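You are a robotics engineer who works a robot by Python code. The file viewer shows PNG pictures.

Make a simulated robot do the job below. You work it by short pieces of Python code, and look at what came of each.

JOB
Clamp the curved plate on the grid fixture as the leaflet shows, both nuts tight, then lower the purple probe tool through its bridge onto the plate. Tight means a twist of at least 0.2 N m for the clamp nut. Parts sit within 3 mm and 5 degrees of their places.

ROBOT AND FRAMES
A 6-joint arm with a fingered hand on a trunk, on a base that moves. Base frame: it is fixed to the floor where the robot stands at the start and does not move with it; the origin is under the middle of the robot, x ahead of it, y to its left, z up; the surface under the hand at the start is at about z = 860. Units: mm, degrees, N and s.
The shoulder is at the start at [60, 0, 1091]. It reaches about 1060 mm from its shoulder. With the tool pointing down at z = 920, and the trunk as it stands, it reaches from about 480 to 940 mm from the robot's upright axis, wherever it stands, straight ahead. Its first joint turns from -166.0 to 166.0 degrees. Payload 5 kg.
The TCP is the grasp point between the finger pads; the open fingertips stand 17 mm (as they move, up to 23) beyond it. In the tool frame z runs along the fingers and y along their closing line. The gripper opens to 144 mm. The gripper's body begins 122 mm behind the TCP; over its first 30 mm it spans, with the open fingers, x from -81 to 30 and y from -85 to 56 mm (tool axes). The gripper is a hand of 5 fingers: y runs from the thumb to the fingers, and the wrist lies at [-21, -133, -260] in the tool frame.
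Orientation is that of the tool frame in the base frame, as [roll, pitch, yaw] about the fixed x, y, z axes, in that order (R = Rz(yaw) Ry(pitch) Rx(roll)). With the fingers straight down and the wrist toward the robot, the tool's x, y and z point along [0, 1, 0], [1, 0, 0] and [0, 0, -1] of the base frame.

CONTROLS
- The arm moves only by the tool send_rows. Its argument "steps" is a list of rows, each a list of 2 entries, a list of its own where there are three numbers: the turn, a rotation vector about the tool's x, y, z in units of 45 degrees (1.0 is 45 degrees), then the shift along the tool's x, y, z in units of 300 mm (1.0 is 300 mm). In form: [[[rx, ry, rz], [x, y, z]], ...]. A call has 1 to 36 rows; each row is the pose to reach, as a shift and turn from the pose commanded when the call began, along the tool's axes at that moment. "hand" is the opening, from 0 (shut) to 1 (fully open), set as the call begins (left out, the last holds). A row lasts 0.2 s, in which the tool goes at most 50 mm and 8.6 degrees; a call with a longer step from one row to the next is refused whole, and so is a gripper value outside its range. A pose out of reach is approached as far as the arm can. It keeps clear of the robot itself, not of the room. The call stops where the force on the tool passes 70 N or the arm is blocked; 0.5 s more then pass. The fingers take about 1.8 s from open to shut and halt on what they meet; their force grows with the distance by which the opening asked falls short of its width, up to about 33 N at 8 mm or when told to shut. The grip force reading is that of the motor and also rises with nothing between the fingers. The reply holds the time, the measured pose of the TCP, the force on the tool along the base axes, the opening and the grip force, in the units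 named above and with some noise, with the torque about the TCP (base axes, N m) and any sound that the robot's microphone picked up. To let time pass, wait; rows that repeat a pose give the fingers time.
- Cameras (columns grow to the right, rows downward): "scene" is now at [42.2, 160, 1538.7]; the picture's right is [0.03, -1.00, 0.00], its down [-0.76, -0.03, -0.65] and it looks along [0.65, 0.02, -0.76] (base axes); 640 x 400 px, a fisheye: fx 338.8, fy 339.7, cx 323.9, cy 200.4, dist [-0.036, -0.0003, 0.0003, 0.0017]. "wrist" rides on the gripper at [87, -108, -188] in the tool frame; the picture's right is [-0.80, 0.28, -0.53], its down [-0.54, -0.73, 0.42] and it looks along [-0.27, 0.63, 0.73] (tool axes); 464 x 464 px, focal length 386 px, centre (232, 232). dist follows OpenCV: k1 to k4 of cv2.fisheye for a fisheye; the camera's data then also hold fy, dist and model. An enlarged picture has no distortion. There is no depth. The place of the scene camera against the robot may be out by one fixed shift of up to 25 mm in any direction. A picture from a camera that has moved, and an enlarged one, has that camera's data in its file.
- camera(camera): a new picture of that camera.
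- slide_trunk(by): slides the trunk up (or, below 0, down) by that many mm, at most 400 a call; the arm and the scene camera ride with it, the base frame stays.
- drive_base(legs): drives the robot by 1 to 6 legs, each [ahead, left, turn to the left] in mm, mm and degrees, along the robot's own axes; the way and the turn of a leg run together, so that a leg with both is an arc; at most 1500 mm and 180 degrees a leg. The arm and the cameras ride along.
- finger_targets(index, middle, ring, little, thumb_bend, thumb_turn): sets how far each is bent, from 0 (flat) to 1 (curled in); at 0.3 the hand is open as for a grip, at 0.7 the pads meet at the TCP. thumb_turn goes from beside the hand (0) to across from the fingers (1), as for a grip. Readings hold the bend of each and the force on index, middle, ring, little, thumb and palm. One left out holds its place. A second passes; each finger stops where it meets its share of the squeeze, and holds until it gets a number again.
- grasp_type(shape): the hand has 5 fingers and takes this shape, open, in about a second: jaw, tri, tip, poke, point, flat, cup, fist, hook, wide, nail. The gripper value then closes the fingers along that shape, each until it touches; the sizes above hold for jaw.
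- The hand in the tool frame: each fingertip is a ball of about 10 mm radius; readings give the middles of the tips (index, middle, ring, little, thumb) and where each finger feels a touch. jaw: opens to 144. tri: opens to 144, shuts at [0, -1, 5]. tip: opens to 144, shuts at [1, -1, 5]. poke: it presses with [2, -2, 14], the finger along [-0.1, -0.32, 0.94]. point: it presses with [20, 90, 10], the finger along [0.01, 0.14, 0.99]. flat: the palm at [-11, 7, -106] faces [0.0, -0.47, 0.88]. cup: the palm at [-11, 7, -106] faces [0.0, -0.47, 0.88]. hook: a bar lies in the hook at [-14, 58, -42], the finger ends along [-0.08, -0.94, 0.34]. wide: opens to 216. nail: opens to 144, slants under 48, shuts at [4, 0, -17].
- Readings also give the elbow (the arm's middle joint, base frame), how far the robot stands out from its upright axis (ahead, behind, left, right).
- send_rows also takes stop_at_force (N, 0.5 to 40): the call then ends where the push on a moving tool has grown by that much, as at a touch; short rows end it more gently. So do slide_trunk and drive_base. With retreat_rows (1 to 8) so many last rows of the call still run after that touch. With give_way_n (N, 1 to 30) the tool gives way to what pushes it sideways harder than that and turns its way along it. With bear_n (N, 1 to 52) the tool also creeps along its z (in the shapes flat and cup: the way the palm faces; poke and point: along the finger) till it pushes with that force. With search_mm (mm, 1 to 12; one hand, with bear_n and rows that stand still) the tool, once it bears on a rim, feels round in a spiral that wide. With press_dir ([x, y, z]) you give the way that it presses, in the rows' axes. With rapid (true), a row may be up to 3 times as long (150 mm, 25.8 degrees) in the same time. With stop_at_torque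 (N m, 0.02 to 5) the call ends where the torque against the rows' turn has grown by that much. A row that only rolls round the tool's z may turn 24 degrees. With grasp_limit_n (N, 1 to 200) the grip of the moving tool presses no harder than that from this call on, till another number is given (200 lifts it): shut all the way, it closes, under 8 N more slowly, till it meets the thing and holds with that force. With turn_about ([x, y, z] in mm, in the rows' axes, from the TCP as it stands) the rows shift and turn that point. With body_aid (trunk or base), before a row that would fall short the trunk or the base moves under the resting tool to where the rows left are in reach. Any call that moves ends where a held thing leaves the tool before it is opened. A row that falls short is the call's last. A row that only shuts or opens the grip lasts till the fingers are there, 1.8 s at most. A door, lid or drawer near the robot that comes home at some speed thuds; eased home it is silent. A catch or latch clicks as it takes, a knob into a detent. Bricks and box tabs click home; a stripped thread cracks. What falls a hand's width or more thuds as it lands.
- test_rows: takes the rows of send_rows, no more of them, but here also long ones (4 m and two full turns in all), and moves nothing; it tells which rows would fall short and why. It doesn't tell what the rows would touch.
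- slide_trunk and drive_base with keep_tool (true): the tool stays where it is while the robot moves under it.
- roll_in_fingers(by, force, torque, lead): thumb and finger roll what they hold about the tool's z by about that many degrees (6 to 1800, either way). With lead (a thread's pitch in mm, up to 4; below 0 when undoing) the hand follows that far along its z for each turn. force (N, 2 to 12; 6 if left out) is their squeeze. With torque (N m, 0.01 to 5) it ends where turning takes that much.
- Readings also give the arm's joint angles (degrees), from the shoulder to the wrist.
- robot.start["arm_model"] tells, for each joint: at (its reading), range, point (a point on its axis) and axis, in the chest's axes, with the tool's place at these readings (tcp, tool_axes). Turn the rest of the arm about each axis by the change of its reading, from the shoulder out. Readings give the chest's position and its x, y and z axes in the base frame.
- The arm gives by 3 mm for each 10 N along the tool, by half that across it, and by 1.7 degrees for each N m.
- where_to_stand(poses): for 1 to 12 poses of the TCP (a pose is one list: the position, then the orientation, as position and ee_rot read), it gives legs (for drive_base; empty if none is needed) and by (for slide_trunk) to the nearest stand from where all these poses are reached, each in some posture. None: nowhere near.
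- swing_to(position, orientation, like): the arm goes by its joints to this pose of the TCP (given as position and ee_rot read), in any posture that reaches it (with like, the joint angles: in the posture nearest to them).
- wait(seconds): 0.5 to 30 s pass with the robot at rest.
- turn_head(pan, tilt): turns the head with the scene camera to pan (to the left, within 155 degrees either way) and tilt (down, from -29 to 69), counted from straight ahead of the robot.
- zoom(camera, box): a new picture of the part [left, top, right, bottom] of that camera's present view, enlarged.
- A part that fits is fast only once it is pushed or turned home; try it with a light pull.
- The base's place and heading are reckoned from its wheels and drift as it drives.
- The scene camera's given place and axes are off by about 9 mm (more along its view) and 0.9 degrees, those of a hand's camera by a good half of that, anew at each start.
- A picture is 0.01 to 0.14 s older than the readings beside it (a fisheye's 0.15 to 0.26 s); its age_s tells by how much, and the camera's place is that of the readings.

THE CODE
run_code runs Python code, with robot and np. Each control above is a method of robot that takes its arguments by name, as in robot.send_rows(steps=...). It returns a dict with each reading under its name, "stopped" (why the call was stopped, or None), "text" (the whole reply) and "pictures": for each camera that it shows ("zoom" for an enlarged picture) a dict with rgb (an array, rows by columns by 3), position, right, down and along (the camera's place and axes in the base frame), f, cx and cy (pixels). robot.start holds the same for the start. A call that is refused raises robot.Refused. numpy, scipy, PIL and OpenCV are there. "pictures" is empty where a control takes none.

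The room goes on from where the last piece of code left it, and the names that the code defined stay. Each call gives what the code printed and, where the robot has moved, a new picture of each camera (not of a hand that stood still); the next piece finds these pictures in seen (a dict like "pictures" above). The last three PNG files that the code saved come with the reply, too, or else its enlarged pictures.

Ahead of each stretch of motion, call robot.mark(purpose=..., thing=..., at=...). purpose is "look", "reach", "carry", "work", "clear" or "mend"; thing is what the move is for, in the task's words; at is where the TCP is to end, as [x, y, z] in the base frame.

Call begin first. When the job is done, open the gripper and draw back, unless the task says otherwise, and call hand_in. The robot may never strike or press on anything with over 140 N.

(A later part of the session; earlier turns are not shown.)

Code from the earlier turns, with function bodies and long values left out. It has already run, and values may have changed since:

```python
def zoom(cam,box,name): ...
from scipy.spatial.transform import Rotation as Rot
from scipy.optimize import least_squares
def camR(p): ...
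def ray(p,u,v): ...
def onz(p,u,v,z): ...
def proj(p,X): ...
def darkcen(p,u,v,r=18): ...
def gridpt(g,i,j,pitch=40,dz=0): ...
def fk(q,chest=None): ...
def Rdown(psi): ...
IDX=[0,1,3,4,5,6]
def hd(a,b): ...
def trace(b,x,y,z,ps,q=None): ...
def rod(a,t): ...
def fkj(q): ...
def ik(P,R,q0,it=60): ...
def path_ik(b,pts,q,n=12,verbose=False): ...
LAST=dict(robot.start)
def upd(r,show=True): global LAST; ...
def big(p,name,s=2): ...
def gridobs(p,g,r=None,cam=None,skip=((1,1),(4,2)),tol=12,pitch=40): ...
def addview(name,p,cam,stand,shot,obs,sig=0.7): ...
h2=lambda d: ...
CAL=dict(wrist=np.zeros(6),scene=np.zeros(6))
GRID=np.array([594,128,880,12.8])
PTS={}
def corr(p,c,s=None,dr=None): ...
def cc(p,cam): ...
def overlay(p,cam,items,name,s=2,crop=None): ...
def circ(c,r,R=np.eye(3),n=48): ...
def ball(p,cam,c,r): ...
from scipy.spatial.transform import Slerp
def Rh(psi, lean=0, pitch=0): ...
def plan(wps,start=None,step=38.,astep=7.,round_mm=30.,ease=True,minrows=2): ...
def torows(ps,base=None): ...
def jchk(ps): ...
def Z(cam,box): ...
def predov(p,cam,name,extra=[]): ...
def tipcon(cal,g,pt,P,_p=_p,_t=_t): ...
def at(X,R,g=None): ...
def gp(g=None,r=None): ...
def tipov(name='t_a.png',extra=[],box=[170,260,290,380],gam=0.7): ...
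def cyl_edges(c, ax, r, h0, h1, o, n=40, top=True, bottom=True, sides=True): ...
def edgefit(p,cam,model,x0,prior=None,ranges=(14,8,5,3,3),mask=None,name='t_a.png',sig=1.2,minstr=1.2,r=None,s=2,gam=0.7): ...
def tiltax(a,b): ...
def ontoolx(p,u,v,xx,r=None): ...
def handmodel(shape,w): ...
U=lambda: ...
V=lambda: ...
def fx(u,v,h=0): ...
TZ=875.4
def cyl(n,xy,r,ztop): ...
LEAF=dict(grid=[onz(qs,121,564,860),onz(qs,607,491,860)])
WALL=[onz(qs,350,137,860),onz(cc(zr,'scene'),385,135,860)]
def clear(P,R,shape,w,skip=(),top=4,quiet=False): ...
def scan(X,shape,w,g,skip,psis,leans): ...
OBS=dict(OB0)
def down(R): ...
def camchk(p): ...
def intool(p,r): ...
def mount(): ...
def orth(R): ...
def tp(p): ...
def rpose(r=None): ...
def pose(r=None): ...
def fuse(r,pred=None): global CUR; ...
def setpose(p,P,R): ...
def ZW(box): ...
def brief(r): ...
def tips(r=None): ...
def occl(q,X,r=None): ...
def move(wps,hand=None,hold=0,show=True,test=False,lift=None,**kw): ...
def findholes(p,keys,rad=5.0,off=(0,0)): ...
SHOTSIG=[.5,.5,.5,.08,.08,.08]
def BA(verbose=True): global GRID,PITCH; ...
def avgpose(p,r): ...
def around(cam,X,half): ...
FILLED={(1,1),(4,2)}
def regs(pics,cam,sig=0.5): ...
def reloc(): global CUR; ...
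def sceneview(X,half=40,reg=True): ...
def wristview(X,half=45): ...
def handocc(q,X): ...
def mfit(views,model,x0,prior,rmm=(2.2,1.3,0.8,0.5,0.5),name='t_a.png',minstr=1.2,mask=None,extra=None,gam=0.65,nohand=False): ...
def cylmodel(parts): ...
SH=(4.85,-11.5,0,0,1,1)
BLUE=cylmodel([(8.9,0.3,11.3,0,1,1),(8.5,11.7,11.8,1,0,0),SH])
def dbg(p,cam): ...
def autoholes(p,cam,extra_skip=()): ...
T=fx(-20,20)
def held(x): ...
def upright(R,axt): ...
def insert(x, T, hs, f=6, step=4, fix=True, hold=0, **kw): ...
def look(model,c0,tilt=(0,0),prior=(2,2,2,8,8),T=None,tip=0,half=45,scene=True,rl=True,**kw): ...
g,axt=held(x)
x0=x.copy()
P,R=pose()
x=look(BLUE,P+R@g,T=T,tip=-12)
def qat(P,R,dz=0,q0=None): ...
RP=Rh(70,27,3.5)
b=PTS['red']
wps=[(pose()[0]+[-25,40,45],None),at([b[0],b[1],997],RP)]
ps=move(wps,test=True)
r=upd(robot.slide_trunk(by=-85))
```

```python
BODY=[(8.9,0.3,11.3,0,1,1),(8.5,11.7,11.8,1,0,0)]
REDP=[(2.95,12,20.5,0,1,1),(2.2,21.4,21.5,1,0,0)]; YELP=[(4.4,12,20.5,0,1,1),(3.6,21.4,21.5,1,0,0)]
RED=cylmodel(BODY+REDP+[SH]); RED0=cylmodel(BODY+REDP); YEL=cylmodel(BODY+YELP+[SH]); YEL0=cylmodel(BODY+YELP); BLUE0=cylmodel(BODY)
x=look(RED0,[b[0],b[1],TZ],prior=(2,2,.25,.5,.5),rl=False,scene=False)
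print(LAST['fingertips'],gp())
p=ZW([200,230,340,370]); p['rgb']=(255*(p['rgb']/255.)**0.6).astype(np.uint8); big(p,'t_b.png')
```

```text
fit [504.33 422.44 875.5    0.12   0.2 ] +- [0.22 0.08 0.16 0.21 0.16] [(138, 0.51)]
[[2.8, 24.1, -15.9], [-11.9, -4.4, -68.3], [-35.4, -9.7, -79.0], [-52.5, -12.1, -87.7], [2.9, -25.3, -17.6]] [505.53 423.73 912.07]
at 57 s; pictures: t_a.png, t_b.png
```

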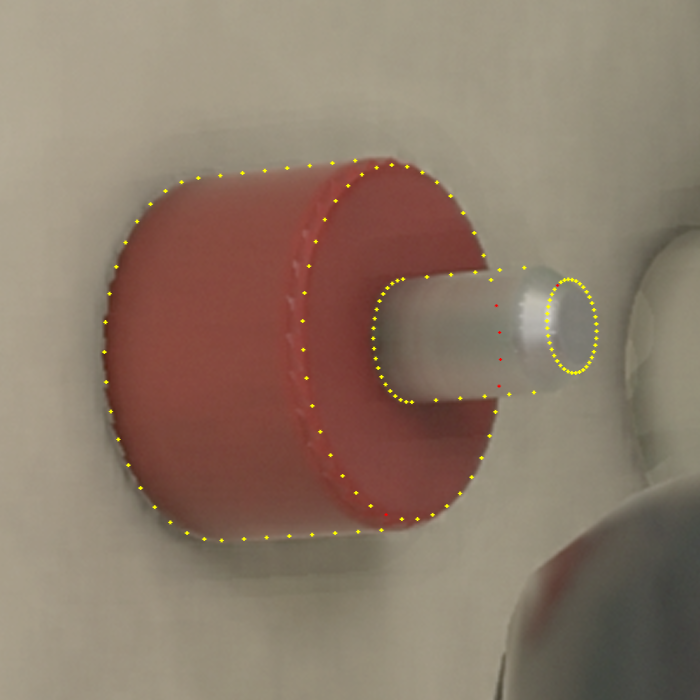

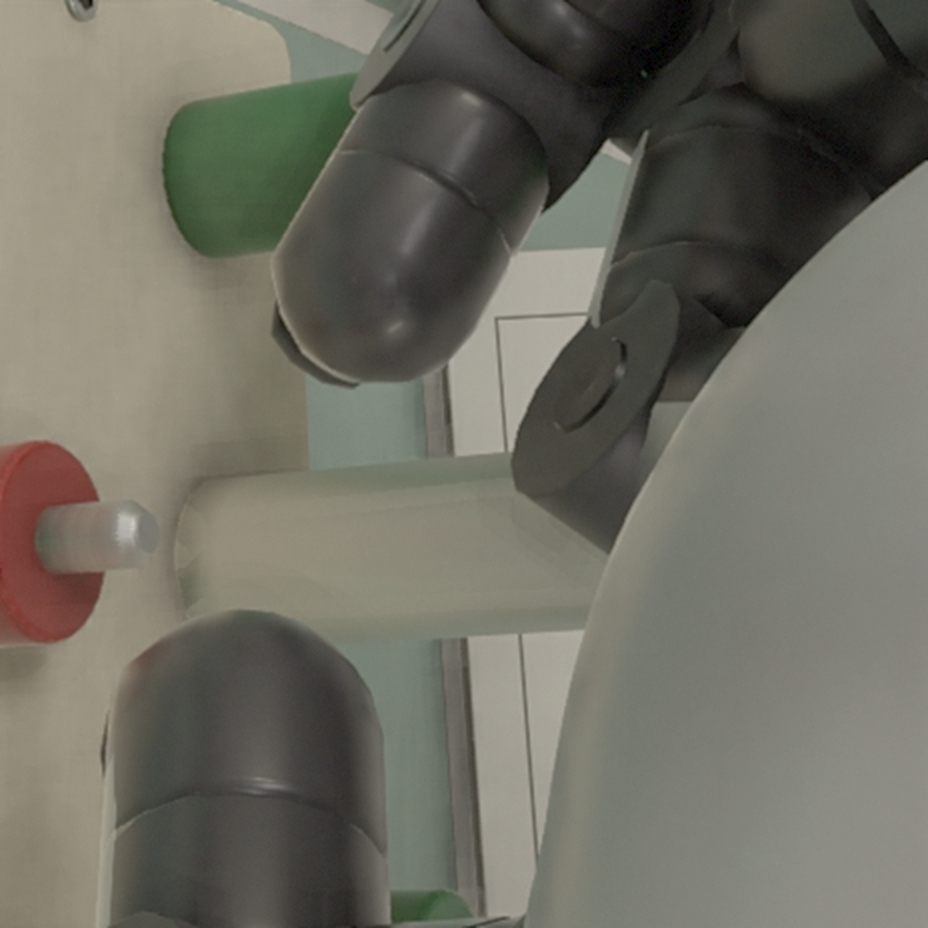

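```python
G=np.array([4.0,-1.8,-17.0]); b=x[:3].copy()
r=move([at([b[0],b[1],TZ+28],RP),at([b[0],b[1],TZ+14.0],RP)],step=5,round_mm=3,stop_at_force=3)
x=look(RED0,[b[0],b[1],TZ],prior=(2,2,.25,.5,.5),rl=False,scene=False); print('G-pin',gp()-x[:3],tips()[[0,4],2]-TZ)
```

```text
t 59.3 pos [514.7, 421.3, 874.7] F [0.1, 0.1, 2.4] T [0.01, -0.01, 0.02] w 28.7 gf 0.1 ff [0.0, 0.1, 0.3, 0.0, 1.5, 0.0]
   | touch: [-, -, -, -, [11.5, -18.0, -7.0]]
   rows 7 miss [-0.57  0.02 -0.75] [0.07 0.19 0.  ] q [-33.2, -27.9, 0.0, 141.7, 13.7, 23.6, -68.4]
fit [504.35 422.6  876.     0.35   0.46] +- [0.23 0.09 0.14 0.2  0.16] [(124, 0.53)]
G-pin [-0.54 -0.16 12.69] [14.26 13.04]
at 59 s; pictures: scene, wrist, t_a.png
```

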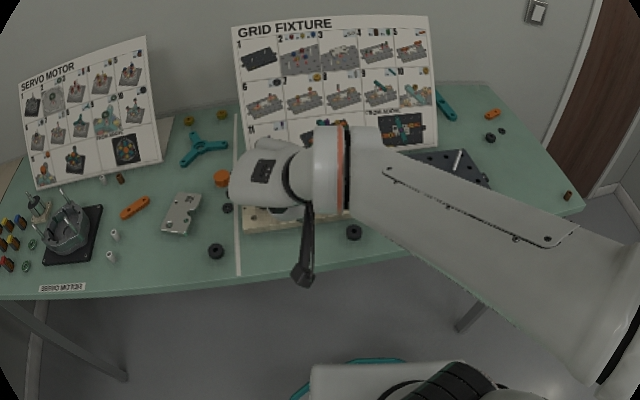

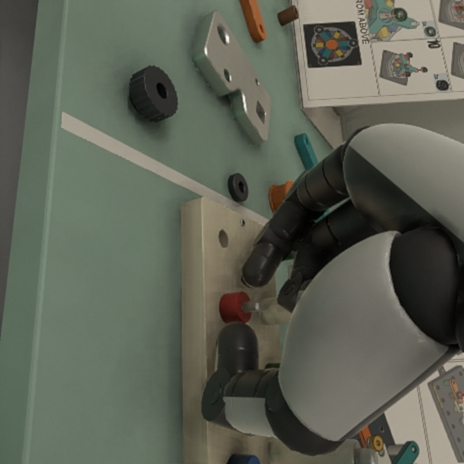

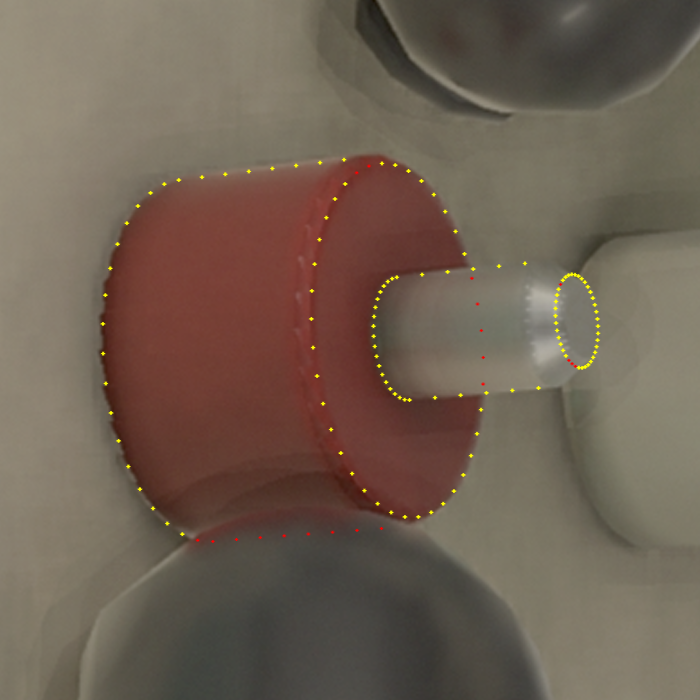

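```python
def shut(lim=12,bear=3,shift=(0,0,0),hold=5):
    P,R=pose(); kw=dict(bear_n=bear,press_dir=down(R)) if bear else {}
    return move([(P+np.array(shift),R)],minrows=1,hold=hold,hand=0,grasp_limit_n=lim,**kw)
r=shut(shift=(0.3,0,0)); print(r['fingertips'][0],r['fingertips'][4],tips()[[0,4],2]-TZ)
x=look(RED0,[b[0],b[1],TZ],prior=(2,2,.5,5,5),rl=False,scene=False); g,axt=held(x)
robot.mark(purpose='carry',thing='red locating pin',at=[630,112,880])
r=move([],lift=[1.5,4,7]); P,R=pose()
x=look(RED0,P+R@g,tilt=x[3:5],prior=(2,2,1,5,5),rl=False,scene=False); print(g,held(x)[0])
```

```text
t 61.9 pos [516.0, 421.7, 873.6] F [-1.9, 0.6, 4.0] T [-0.01, 0.0, 0.01] w 12.2 gf 12.6 ff [12.0, 0.0, 0.1, 0.1, 10.1, 0.1]
   | mean force: [-0.19, 0.1, 3.47]
   | touch: [[5.4, 7.4, -14.4], -, -, -, [4.8, -10.8, -16.7]]
   rows 6 miss [ 0.43  0.42 -1.85] [ 0.15  0.16 -0.06] q [-33.1, -27.8, 0.0, 141.8, 14.1, 23.3, -68.6]
[3.8, 13.9, -16.1] [2.9, -19.4, -18.9] [11.65 12.68]
fit [503.75 423.18 875.74   0.53   0.74] +- [0.28 0.12 0.17 0.26 0.22] [(113, 0.53)]
t 63.0 pos [515.4, 422.1, 880.7] F [-0.6, -1.0, -0.1] T [0.02, -0.01, 0.01] w 11.2 gf 5.7 ff [4.7, 0.1, 0.0, 0.0, 4.7, 0.0]
   | touch: [[4.9, 6.9, -15.1], -, -, -, [4.2, -10.6, -16.3]]
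   rows 3 miss [-0.3   0.2   0.05] [-0.04  0.02  0.03] q [-33.1, -28.1, 0.0, 141.1, 12.9, 24.5, -68.0]
fit [503.4  422.88 881.68   1.64   2.44] +- [0.32 0.13 0.2  0.29 0.22] [(113, 0.9)]
[ 9.78 -2.36 -7.46] [10.17 -2.9  -6.44]
at 63 s; pictures: scene, wrist, t_a.png
```

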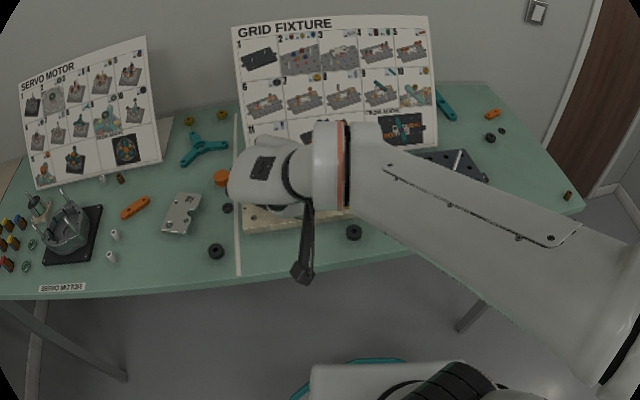

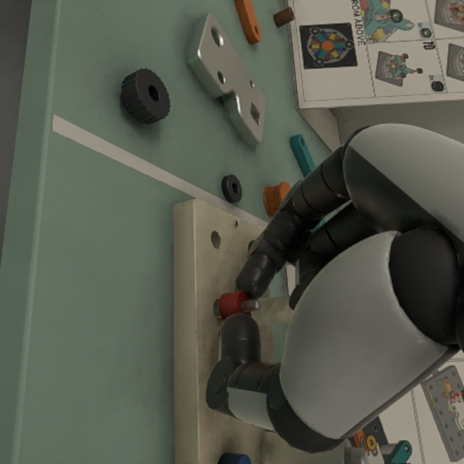

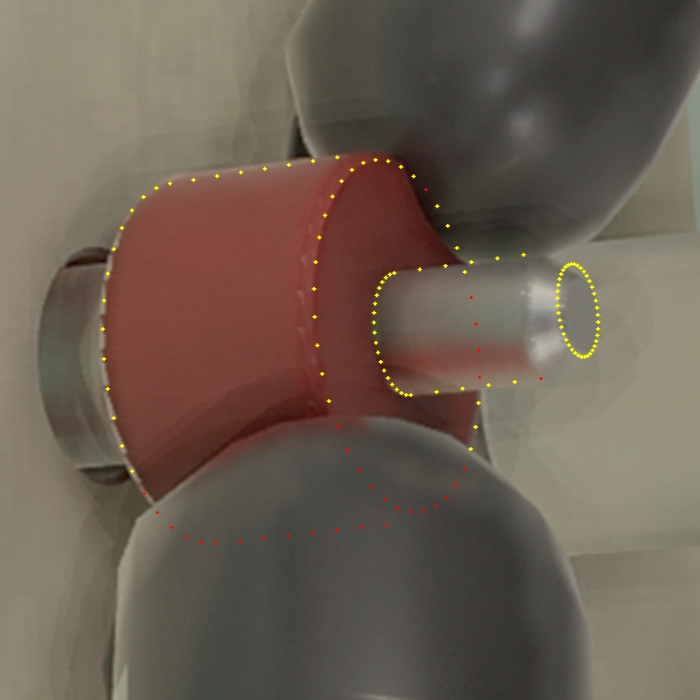

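```python
g,axt=held(x)
r=upd(robot.wait(seconds=1.0)); fuse(r,pose()); P,R=pose()
x=look(RED0,P+R@g,tilt=x[3:5],prior=(2,2,1,5,5),rl=False,scene=False); print(g,held(x)[0])
```

```text
t 64.0 pos [515.3, 422.1, 880.5] F [-1.1, 0.5, 1.2] T [-0.01, -0.01, 0.0] w 11.2 gf 5.5 ff [4.6, 0.0, 0.0, 0.0, 4.6, 0.0]
   | mean force: [0.05, 0.33, -0.26]
   | touch: [[5.6, 7.9, -14.8], -, -, -, [3.7, -11.0, -15.8]]
fit [503.53 423.03 881.45   1.26   2.52] +- [0.32 0.13 0.2  0.3  0.22] [(111, 0.81)]
[10.17 -2.9  -6.44] [ 9.98 -2.76 -6.15]
at 64 s; pictures: scene, wrist, t_a.png
```

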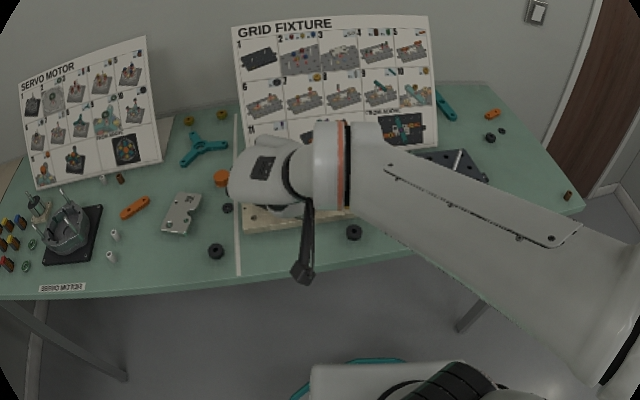

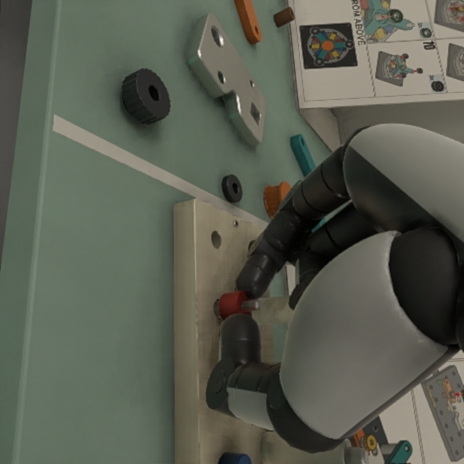

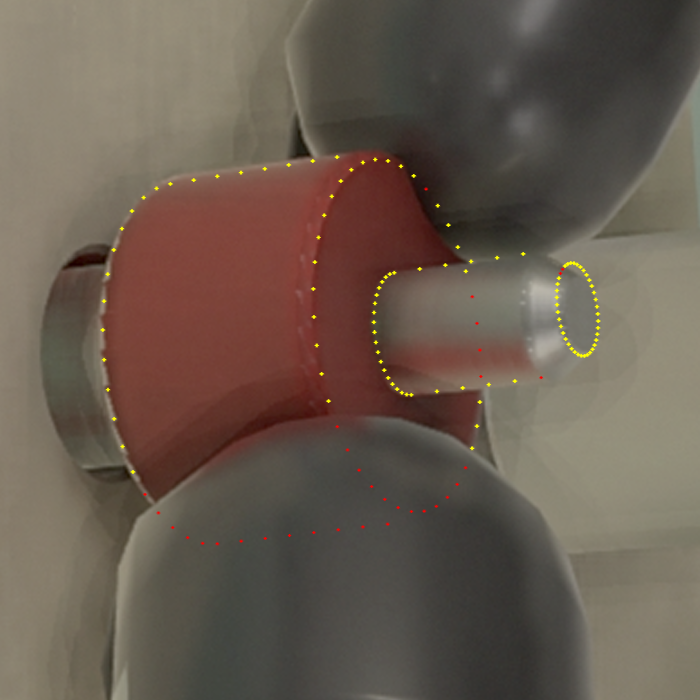

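```python
for k in ('red','red_'): OBS.pop(k)
def objclear(ps,g,axt,parts,skip=()):
    best=(99,'')
    for P_,R_ in ps:
        for r_,h in parts:
            X=P_+R_@(g+axt*h)
            for n,(xy,ro,zt) in OBS.items():
                if n.rstrip('_') in skip: continue
                d=np.hypot(max(np.linalg.norm(X[:2]-xy)-ro-r_,0),max(X[2]-zt,0)); best=min(best,(round(float(d),1),n))
    return best
def check(wps,shape,w,lift=None,obj=None,skip=(),**kw):
    base=pose(); pre=[(base[0]+[0,0,h],base[1]) for h in (lift or [])]
    pk={k:v for k,v in kw.items() if k in ('round_mm',)}
    ps=pre+plan(wps,start=pre[-1] if pre else base,step=8,astep=1.5,**pk)
    cl=[clear(P_,R_,shape,w,skip,quiet=True) for P_,R_ in ps]; k=int(np.argmin([c[0] for c in cl])); print('hand',cl[k],'at',k,'/',len(ps),'end',cl[-1],'obj',objclear(ps,*obj,skip) if obj else None)
    ps=pre+plan(wps,start=pre[-1] if pre else base,**kw); jchk(ps); print(len(ps),robot.test_rows(steps=torows(ps))['text'].split('\n')[0])
g,axt=held(x); T=fx(20,20); RT=upright(Rh(50,27,3.5),axt); R=pose()[1]
wps=[at([507,395,938],R,g),at([575,190,962],RT,g),at(T+[-8,5,62],RT,g),at(T+[0,0,18],RT,g)]
check(wps,'nail',18,lift=[3,9,19],obj=(g,axt,[(5,-13),(9,0)]),round_mm=18)
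r=move(wps,lift=[3,9,19],round_mm=18)
P,R=pose(); x=look(RED,P+R@g,T=T,tip=-12)
```

```text
hand (7.4, 'p1_', 'ring1') at 0 / 55 end (15.3, 'studR', 'th0') obj (14.3, 'studL')
q min [ -33.  -35.  130.   10.   25. -131.    0.] max [ 23. -17. 141.  44.  52. -66.   0.] end [  23.  -17.  132.   44.   48. -131.    0.]
16 would fall short: row 4, 5, 6, 7, 8, 9, 10, 11, 12, 13, 14, 15, 16 (row 4: the arm would meet the robot's body; short by 17.0 mm and 0.0 degrees; another posture of the arm reaches the last pose; with body_aid the robot looks for a place from which the rows are in reach)
t 65.2 pos [514.8, 421.5, 895.7] F [0.5, 0.6, -0.2] T [-0.01, 0.0, 0.02] w 11.2 gf 5.5 ff [4.4, 0.0, 0.0, 0.0, 4.5, 0.0]
   | touch: [[4.7, 6.6, -14.8], -, -, -, [3.8, -10.7, -15.8]]
   | out of reach, approached as far as the arm can: row 3 (row 3: the arm would meet the robot's body; short by 4.0 mm and 0.0 degrees)
   rows 16 miss [-115.28  312.16   -1.18] [-2.29  1.69 20.01] q [-33.0, -29.1, 0.0, 139.5, 10.3, 27.4, -66.8]
wrist holes 0 shot [0. 0. 0. 0. 0. 0.] rms None
  tool moved by [0. 0. 0.]
scene holes 0 shot [0. 0. 0. 0. 0. 0.] rms None
fit [504.03 423.21 896.08  -0.25   0.61] +- [0.2  0.07 0.15 0.21 0.13] [(136, 0.75), (16, 0.3)]
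  ref-T [-115.13  308.84   16.54] tip-T [-115.08  308.71    4.54] in tool [ 9.41 -1.76 -5.25]
at 65 s; pictures: scene, wrist, t_a.png
```

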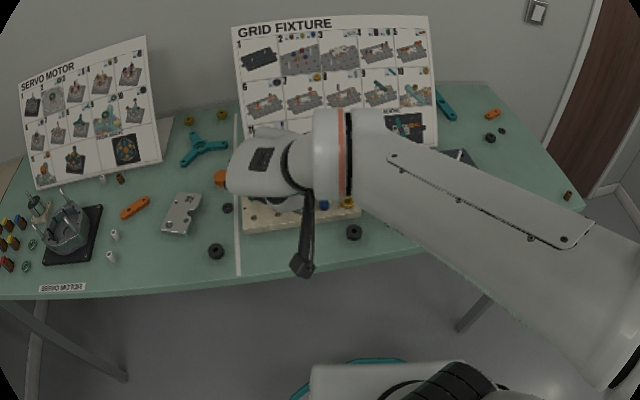

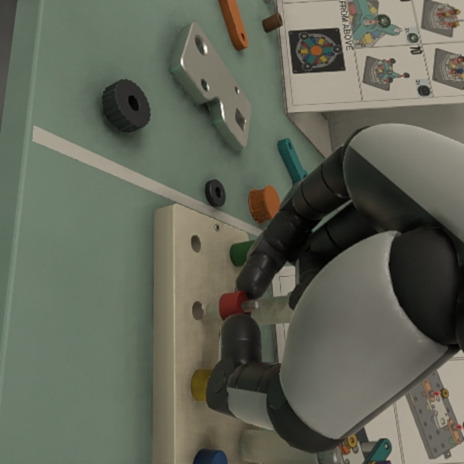

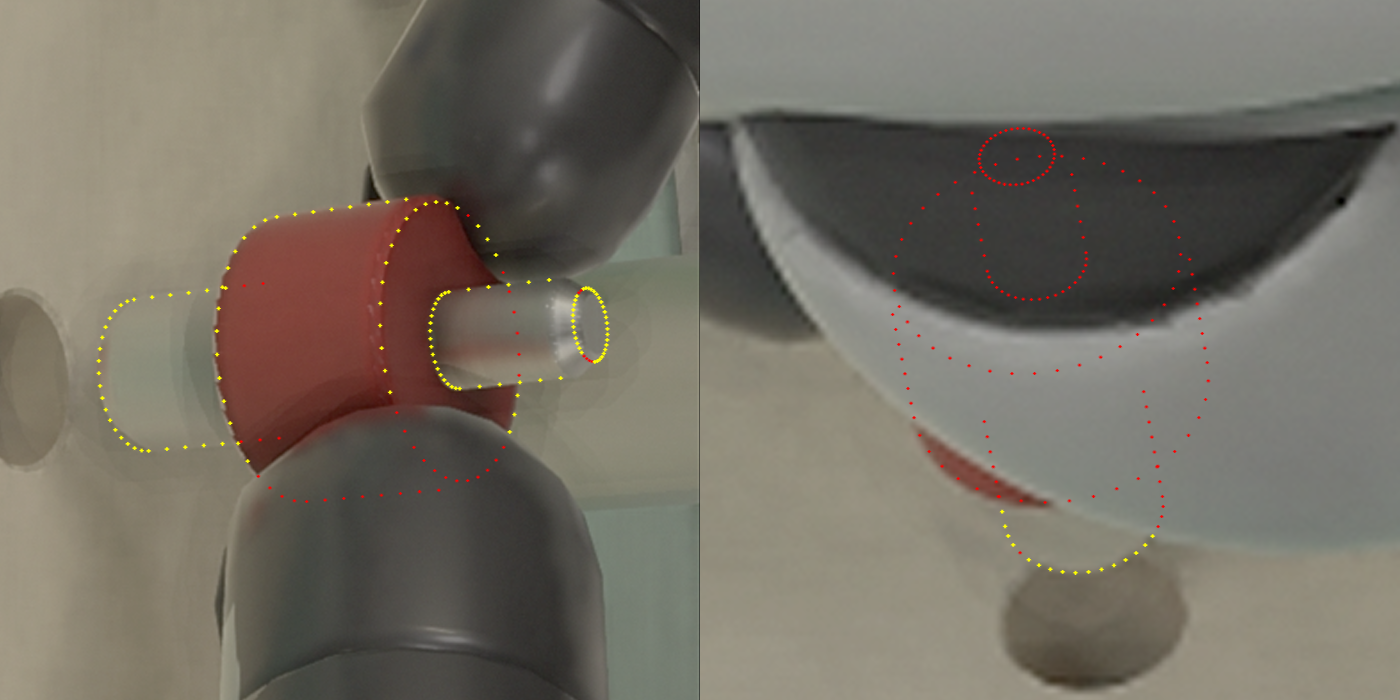

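```python
g,axt=held(x)
robot.mark(purpose='carry',thing='red locating pin',at=[630,112,880])
r=upd(robot.drive_base(legs=[[-60,0,0]],keep_tool=True)); fuse(r); print(r['joint angles'],r['robot x, y, heading'])
def check(wps,shape,w,lift=None,obj=None,skip=(),**kw):
    base=pose(); pre=[(base[0]+[0,0,h],base[1]) for h in (lift or [])]
    pk={k:v for k,v in kw.items() if k in ('round_mm',)}
    ps=pre+plan(wps,start=pre[-1] if pre else base,step=8,astep=1.5,**pk)
    cl=[clear(P_,R_,shape,w,skip,quiet=True) for P_,R_ in ps]; k=int(np.argmin([c[0] for c in cl])); print('hand',cl[k],'at',k,'/',len(ps),'end',cl[-1],'obj',objclear(ps,*obj,skip) if obj else None)
    ps=pre+plan(wps,start=pre[-1] if pre else base,**kw); jchk(ps); t=robot.test_rows(steps=torows(ps))['text'].split('\n')[0]; print(len(ps),t)
    return t.startswith('every row')
RT=upright(Rh(50,27,3.5),axt); R=pose()[1]
wps=[at([508,400,936],R,g),at([575,190,962],RT,g),at(T+[-8,5,62],RT,g),at(T+[0,0,19],RT,g)]
ok=check(wps,'nail',18,lift=[5],obj=(g,axt,[(5,-13),(9,0)]),round_mm=18)
```

```text
t 67.2 pos [518.0, 421.2, 896.1] F [0.4, 0.2, -0.3] T [-0.02, -0.01, -0.01] w 11.2 gf 9.2 ff [7.9, 0.0, 0.0, 0.0, 7.6, 0.1]
   | touch: [[5.0, 6.6, -15.1], -, -, -, [3.6, -11.3, -15.9]]
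[-26.9, -19.3, 0.0, 132.3, 22.5, 27.2, -82.4] [33.6, 168.6, -0.1]
hand (15.4, 'probe', 'idx0') at 21 / 53 end (15.9, 'studR', 'th0') obj (14.3, 'studL')
q min [ -27.  -24.  120.   20.   28. -123.    0.] max [ 18.  -8. 132.  40.  49. -82.   0.] end [  18.   -8.  122.   40.   45. -123.    0.]
14 every row is in reach
at 67 s; pictures: scene, wrist
```

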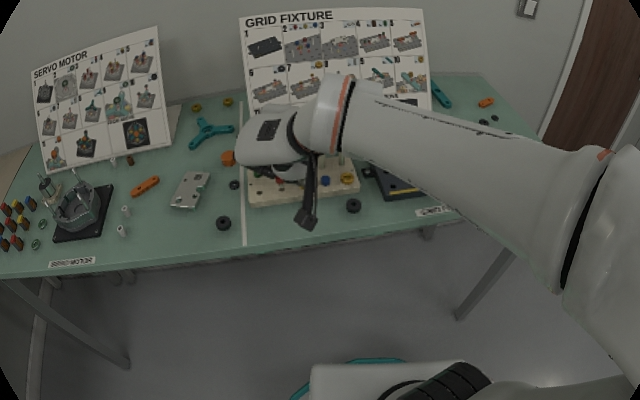

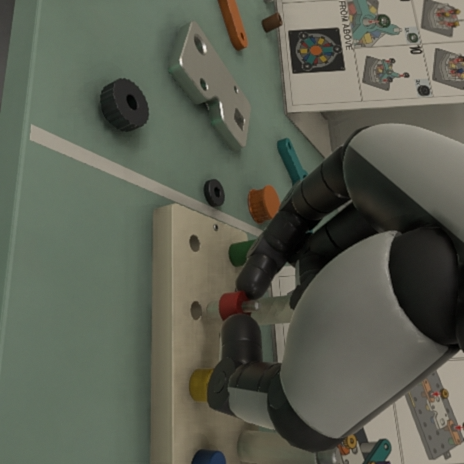

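```python
def shiftworld(d):
    global GRID,WALL
    c=GRID[:3].copy(); Rz=rod([0,0,1],np.radians(d[2])); f=lambda X: Rz@(np.array(X,float)-c)+c+[d[0],d[1],0]
    for n in PTS: PTS[n]=f(PTS[n])
    for n,(xy,r_,zt) in list(OBS.items()): OBS[n]=(f(np.r_[xy,0])[:2],r_,zt)
    for n in LEAF: LEAF[n]=[f(a) for a in LEAF[n]]
    WALL=[f(a) for a in WALL]; GRID=GRID+[d[0],d[1],0,d[2]]
def redrift(wrist=True,iters=2):
    for it in range(iters):
        obs=[('scene',p,autoholes(p,'scene')) for p in [around('scene',fx(0,0),62)]]
        if wrist: obs+=[('wrist',p,autoholes(p,'wrist')) for p in [ZW(b_) for b_ in ([0,0,232,232],[0,116,232,348],[0,232,232,464])]]
        def res(z):
            o=[z[:3]/[4,4,.4],z[3:9]/SHOTSIG,z[9:]/SHOTSIG]; g_=GRID+[z[0],z[1],0,z[2]]
            for cam,p,h in obs:
                if h: o.append(((proj(corr(p,CAL[cam],z[3:9] if cam=='scene' else z[9:]),np.array([gridpt(g_,*k) for k in h]))-np.array(list(h.values())))/0.5).ravel())
            return np.concatenate(o)
        z=least_squares(res,np.zeros(15),loss='soft_l1',f_scale=2).x; print('drift',z[:3],'holes',[len(h) for _,_,h in obs],z[3:9],z[9:]); shiftworld(z[:3])
if ok:
    r=move(wps,lift=[5],round_mm=18)
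    redrift(); T=fx(20,20)
    P,R=pose(); x=look(RED,P+R@g,T=T,tip=-12)
```

```text
t 71.1 pos [626.5, 108.0, 897.9] F [-0.3, 0.2, 0.1] T [-0.02, 0.0, 0.0] w 10.2 gf 12.1 ff [10.5, 0.0, 0.0, 0.1, 10.2, 0.1]
   | touch: [[5.1, 6.8, -15.1], -, -, -, [4.2, -11.6, -15.0]]
   rows 14 miss [-1.1  -0.54 -0.1 ] [-0.03 -0.07 -0.02] q [18.2, -8.1, 0.0, 122.3, 39.9, 44.5, -123.5]
drift [ 0.22 -0.74  0.04] holes [14, 6, 4, 5] [ 0.03 -0.23 -0.02 -0.06  0.01 -0.01] [-0.04  0.24 -0.78 -0.06  0.02 -0.02]
drift [-0.18  0.02 -0.  ] holes [14, 6, 4, 5] [ 0.2  -0.25 -0.13 -0.06  0.01  0.  ] [-0.2   0.25 -0.79 -0.06  0.02 -0.02]
wrist holes 17 shot [-0.08  0.15 -0.87 -0.03  0.03  0.  ] rms 0.195
  tool moved by [-0.16  0.1  -0.99]
scene holes 8 shot [-0.25 -0.21  0.16 -0.04  0.01 -0.  ] rms 0.09
fit [617.27 114.46 897.76  -1.58  -1.35] +- [0.11 0.02 0.07 0.15 0.09] [(139, 0.71), (152, 0.27)]
  ref-T [-1.93  0.79 18.23] tip-T [-1.6   1.08  6.24] in tool [10.   -1.71 -5.9 ]
at 71 s; pictures: scene, wrist, t_a.png
```

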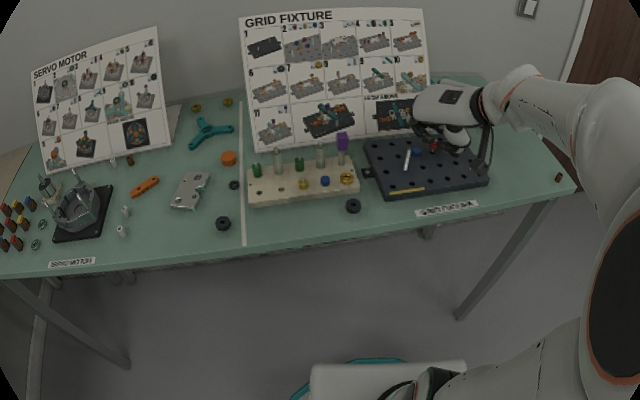

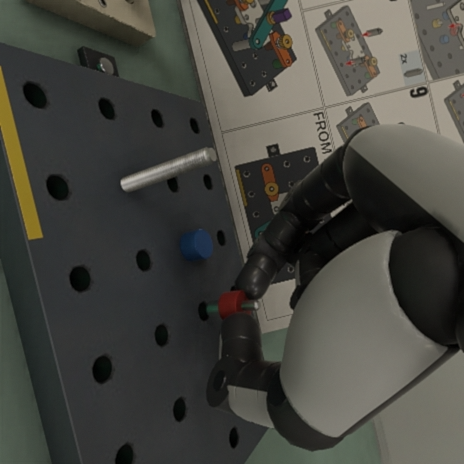

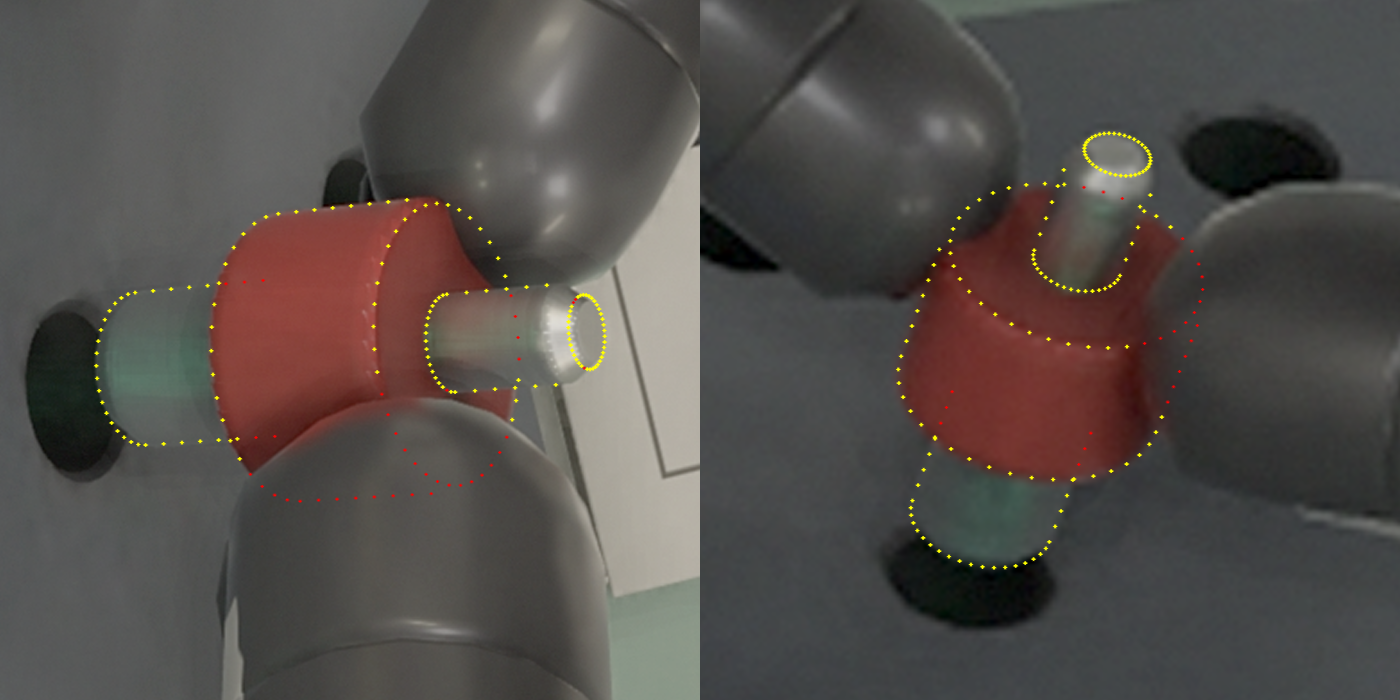

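```python
def approach(model,x,T,h,tip,fix=True,**kw):
    g,axt=held(x); R=pose()[1]; R=upright(R,axt) if fix else R
    r=move([at(T+[0,0,h],R,g)],step=4); P,R=pose()
    ax=R@axt; return look(model,P+R@g,tilt=np.degrees(np.arctan(ax[:2]/ax[2])),T=T,tip=tip,**kw)
x=approach(RED,x,T,14.8,-12)
```

```text
t 72.1 pos [628.7, 109.6, 893.8] F [-0.1, -0.4, -0.2] T [0.0, 0.0, 0.0] w 10.2 gf 11.6 ff [10.5, 0.0, 0.0, 0.0, 10.2, 0.0]
   | touch: [[5.9, 6.9, -15.2], -, -, -, [3.5, -11.1, -15.1]]
   rows 3 miss [-0.33  0.89  0.18] [ 0.18 -0.11  0.02] q [17.3, -7.3, 0.0, 121.3, 36.6, 44.2, -120.2]
wrist holes 17 shot [-0.53 -0.   -0.06  0.1  -0.02 -0.04] rms 0.245
  tool moved by [-0.49  0.09 -0.  ]
scene holes 9 shot [ 0.09 -0.31 -0.06 -0.05  0.    0.  ] rms 0.155
fit [617.32 114.64 895.35  -0.63  -0.07] +- [0.12 0.02 0.09 0.16 0.09] [(143, 0.75), (146, 0.95)]
  ref-T [-1.89  0.97 15.82] tip-T [-1.76  0.99  3.82] in tool [10.39 -2.36 -7.04]
at 72 s; pictures: scene, wrist, t_a.png
```

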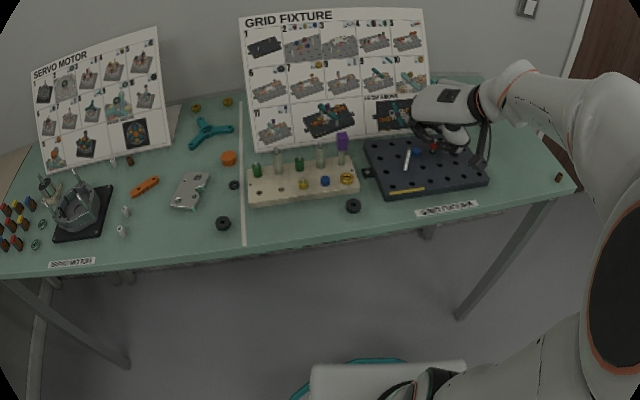

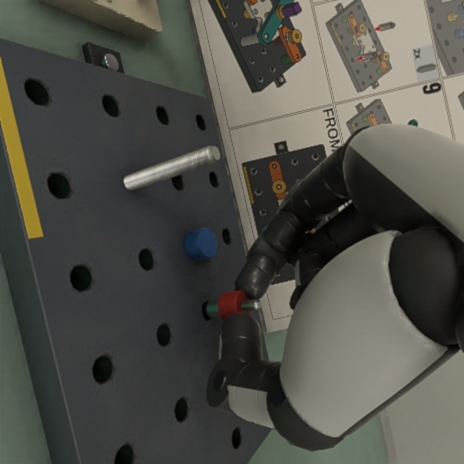

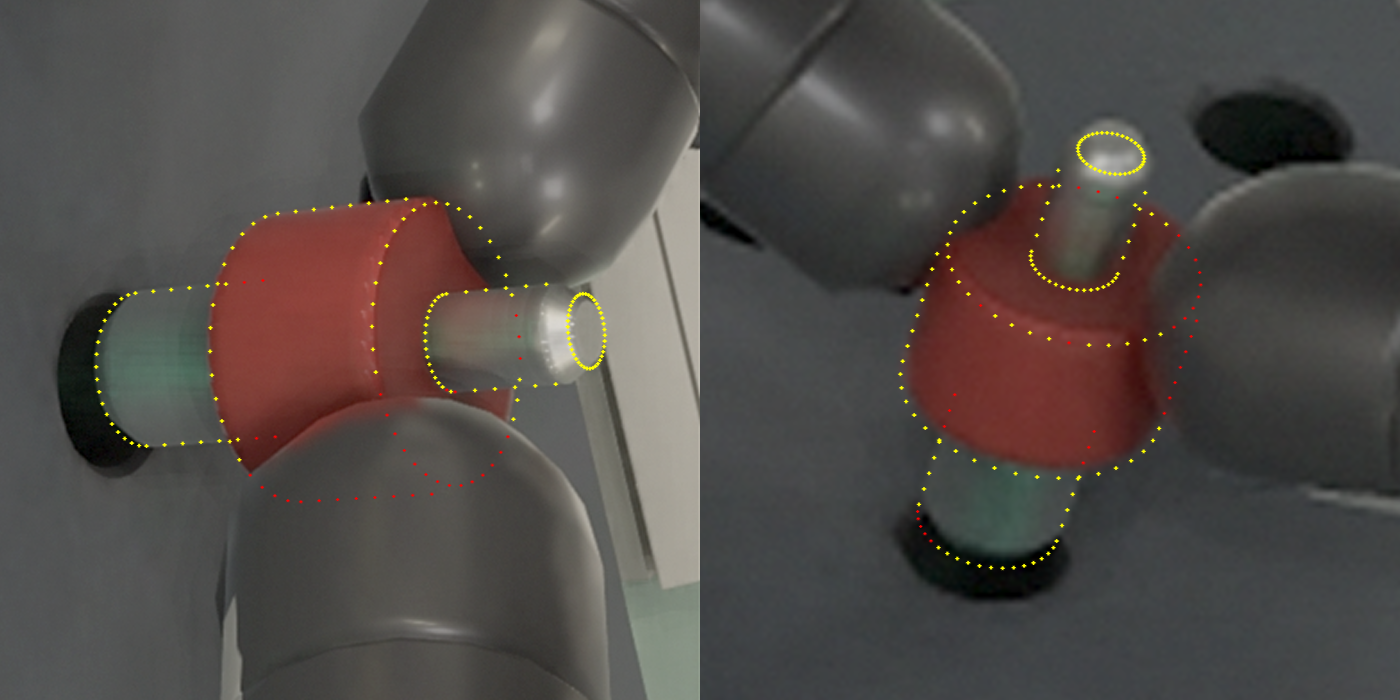

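```python
def settle(t=0.5,show=False):
    r=upd(robot.wait(seconds=t),show); fuse(r,pose()); return r
g,axt=held(x); settle(show=True); P,R=pose()
x=look(RED,P+R@g,T=T,tip=-12)
```

```text
t 72.6 pos [628.7, 109.5, 894.0] F [0.8, -0.4, 0.7] T [0.01, -0.04, 0.0] w 10.2 gf 12.4 ff [10.5, 0.0, 0.0, 0.1, 10.2, 0.1]
   | mean force: [-0.17, -0.25, -0.26]
   | touch: [[4.4, 7.0, -15.4], -, -, -, [4.4, -10.7, -15.4]]
wrist holes 17 shot [-0.1  -0.29 -0.04 -0.03 -0.01 -0.03] rms 0.24
  tool moved by [-0.09 -0.45 -0.  ]
scene holes 9 shot [ 0.44 -0.49 -0.28 -0.04 -0.    0.01] rms 0.135
fit [618.3  114.53 894.79  -0.09  -0.01] +- [0.11 0.02 0.08 0.15 0.09] [(138, 0.7), (149, 0.26)]
  ref-T [-0.91  0.86 15.25] tip-T [-0.89  0.86  3.25] in tool [10.02 -1.77 -6.01]
at 73 s; pictures: scene, wrist, t_a.png
```

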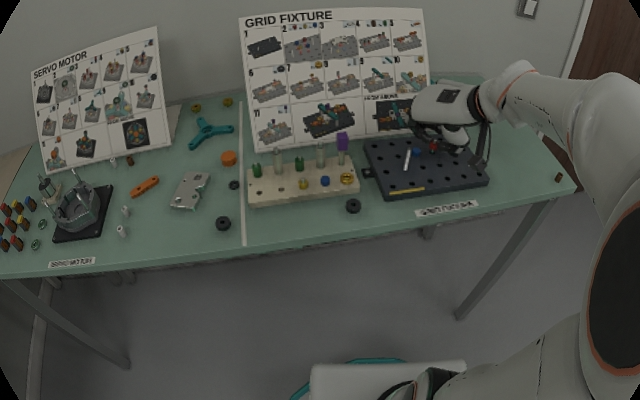

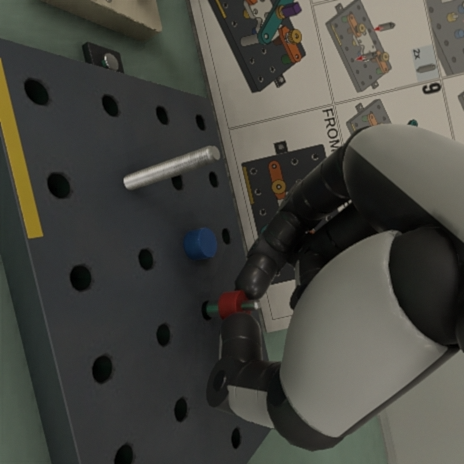

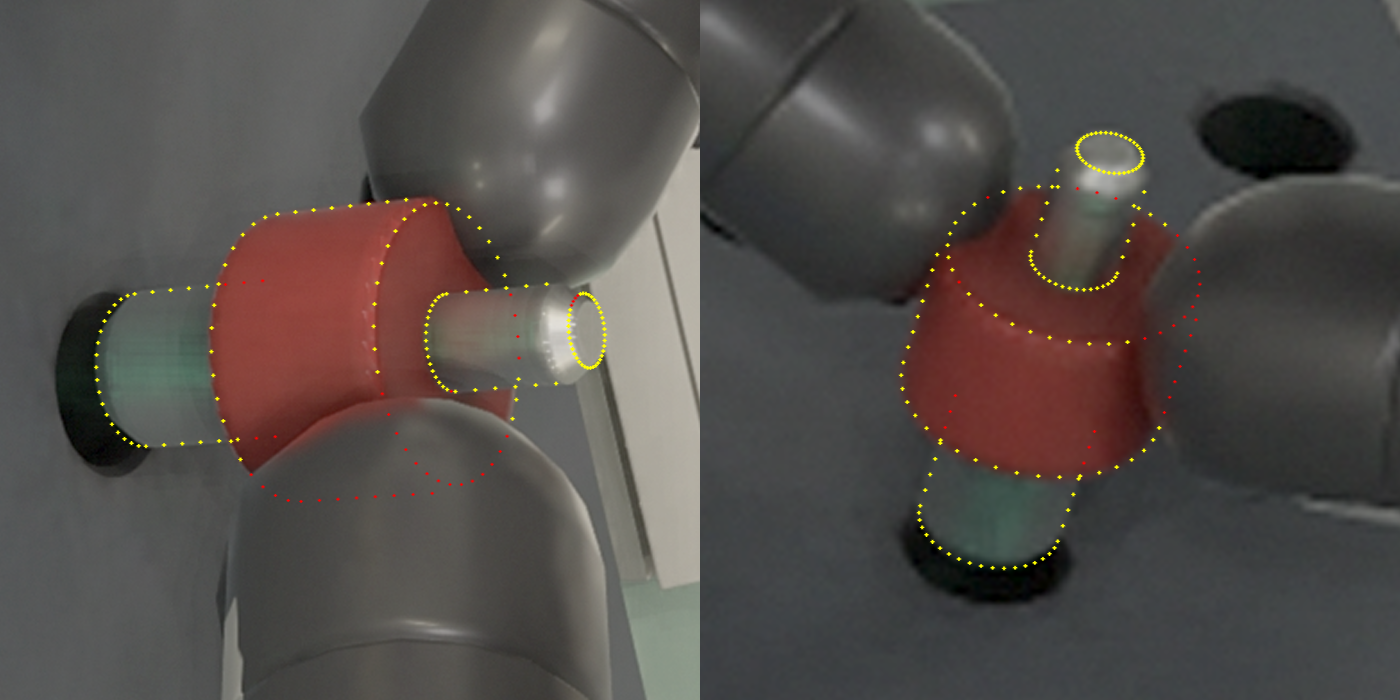

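```python
def seat(x,T,hend,tip=-12,f=5,step=3,first=1.0,**kw):
    P,R=pose(); d=T-(x[:3]+tip*tiltax(*x[3:5])); d[2]=0; dz=T[2]+hend-x[2]
    return move([(P+d-[0,0,first],R),(P+d+[0,0,dz],R)],step=step,round_mm=0.4,stop_at_force=f,**kw)
g,axt=held(x); r=seat(x,T,1.0); settle(); P,R=pose()
x=look(RED0,P+R@g,T=T,tip=-12)
```

```text
t 74.6 pos [630.7, 108.9, 880.1] F [-1.5, 0.9, 1.6] T [0.0, -0.02, 0.05] w 10.3 gf 12.2 ff [10.4, 0.0, 0.0, 0.0, 11.4, 0.0]
   | touch: [[4.9, 6.6, -14.4], -, -, -, [4.5, -10.5, -16.0]]
   rows 8 miss [0.64 0.53 0.27] [ 0.04 -0.02  0.03] q [17.3, -6.1, 0.0, 122.2, 39.1, 42.6, -122.5]
wrist holes 14 shot [ 0.11 -0.84 -0.14 -0.06  0.03 -0.01] rms 0.21
  tool moved by [ 0.04 -1.02 -0.24]
scene holes 8 shot [ 0.55 -0.32 -0.32 -0.04  0.   -0.02] rms 0.15
fit [618.94 113.75 880.77   3.67  -1.44] +- [0.14 0.04 0.08 0.27 0.16] [(113, 0.53), (124, 0.34)]
  ref-T [-0.27  0.08  1.23] tip-T [ -1.04   0.38 -10.74] in tool [11.   -2.32 -6.51]
at 75 s; pictures: scene, wrist, t_a.png
```

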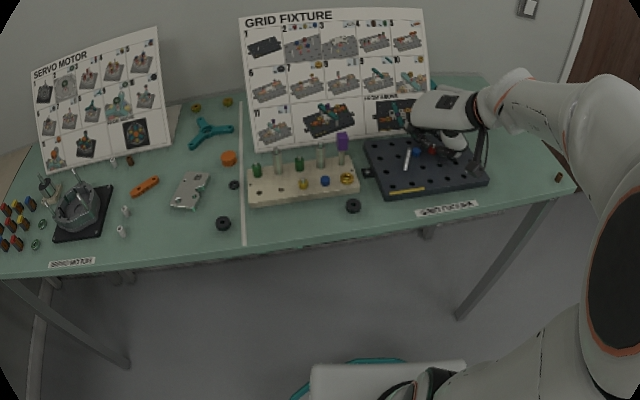

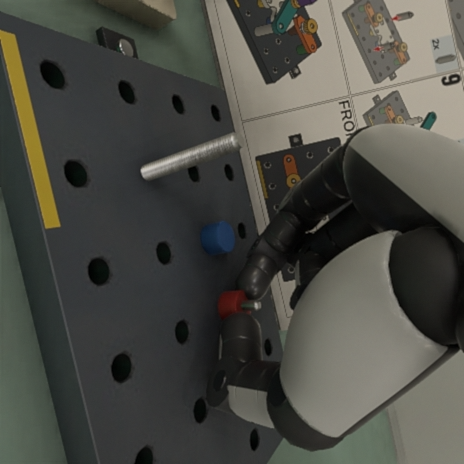

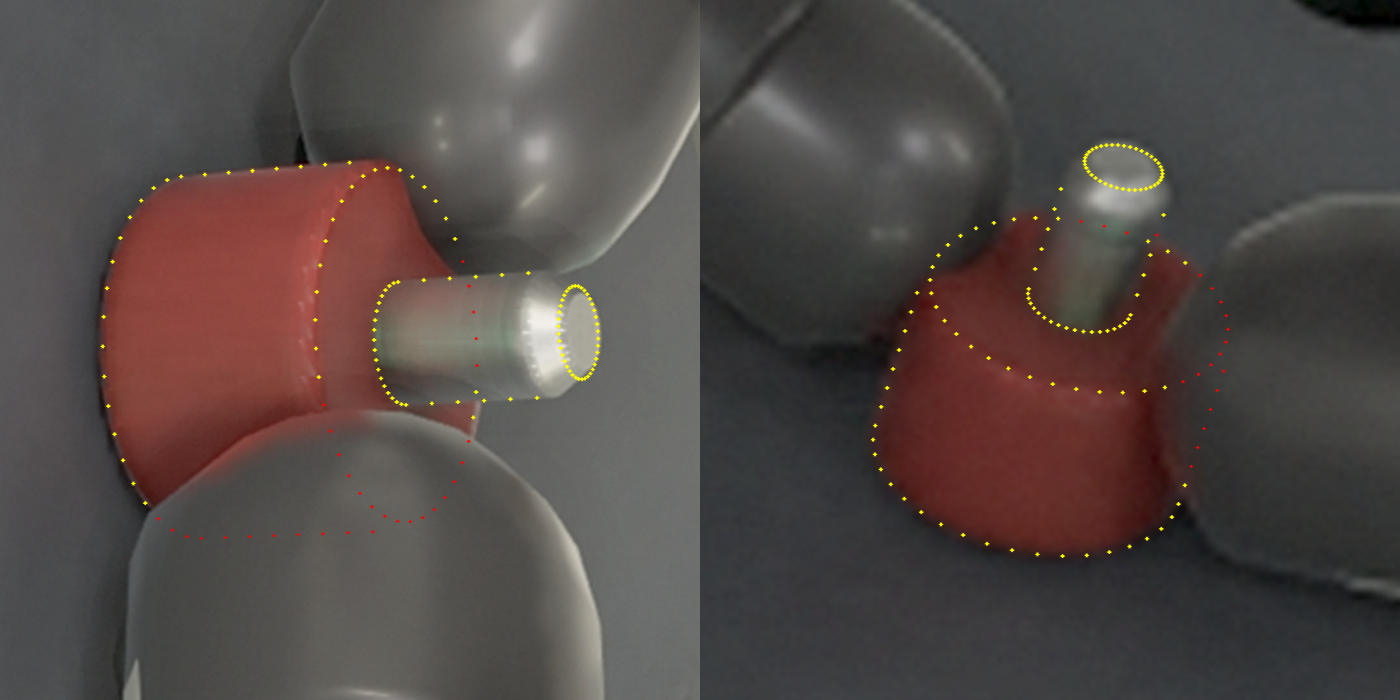

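```python
FILLED.add((3,2)); cyl('red2',T,9,GRID[2]+13); cyl('red2_',T,3,GRID[2]+22.5)
robot.mark(purpose='clear',thing='red locating pin',at=[630,109,920])
r=move([],lift=[0,1,6,18,36],hand=0.19)
robot.mark(purpose='reach',thing='yellow locating pin',at=[522,380,875])
RP=Rh(68,20,3.5); b=PTS['yel']
wps=[(pose()[0]+[-25,35,32],None),at([b[0]+2,b[1]-45,945],RP),at([b[0],b[1],TZ+45],RP),at([b[0],b[1],TZ+32],RP)]
if check(wps,'nail',28,round_mm=20):
    r=move(wps,round_mm=20); settle()
    x=look(YEL0,[b[0],b[1],TZ],prior=(2,2,.25,.5,.5),rl=False,scene=False)
    q=sceneview(fx(0,20)); 
    for m_,c_ in ((RED0,fx(20,20,.5)),(BLUE0,fx(-20,20,.5))): print(mfit([q],m_,np.r_[c_,0,0],[.3,.3,1,5,5],name='t_b.png')[:3]-c_)
```

```text
t 77.6 pos [630.7, 108.3, 916.3] F [0.2, -0.1, -0.8] T [0.01, 0.01, -0.02] w 27.5 gf 0.1 ff [0.1, 0.1, 0.0, 0.1, 0.0, 0.1]
   rows 5 miss [0.17 0.32 0.26] [ 0.04 -0.02  0.01] q [17.2, -8.1, 0.0, 118.9, 33.1, 46.7, -117.3]
hand (7.8, 'probe', 'idx0') at 25 / 44 end (8.1, 'p1_', 'mid1') obj None
q min [ -18.  -21.  119.   25.   38. -115.    0.] max [ 16. -10. 130.  31.  50. -93.   0.] end [-18. -18. 130.  28.  38. -94.   0.]
11 every row is in reach
t 80.2 pos [523.6, 382.3, 892.9] F [0.2, -0.3, -0.1] T [0.03, 0.0, 0.04] w 27.5 gf 0.1 ff [0.1, 0.0, 0.0, 0.0, 0.1, 0.0]
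   rows 11 miss [ 0.23  0.81 -0.01] [-0.24  0.15 -0.05] q [-17.9, -17.9, 0.0, 130.1, 26.9, 38.2, -92.4]
fit [514.35 382.09 876.07   0.2    0.26] +- [0.2  0.08 0.18 0.22 0.18] [(126, 0.73)]
scene holes 7 shot [-0.31 -0.21  0.3  -0.06  0.02  0.02] rms 0.19
fit [619.14 113.69 879.06  -7.57  -7.72] +- [0.29 0.25 0.46 1.53 1.18] [(24, 0.32)]
[-0.06  0.02 -0.97]
fit [610.36 153.09 879.99  -2.92  -1.36] +- [0.28 0.13 0.26 0.66 0.59] [(74, 0.27)]
[ 0.11  0.44 -0.05]
at 81 s; pictures: scene, wrist, t_a.png, t_b.png
```

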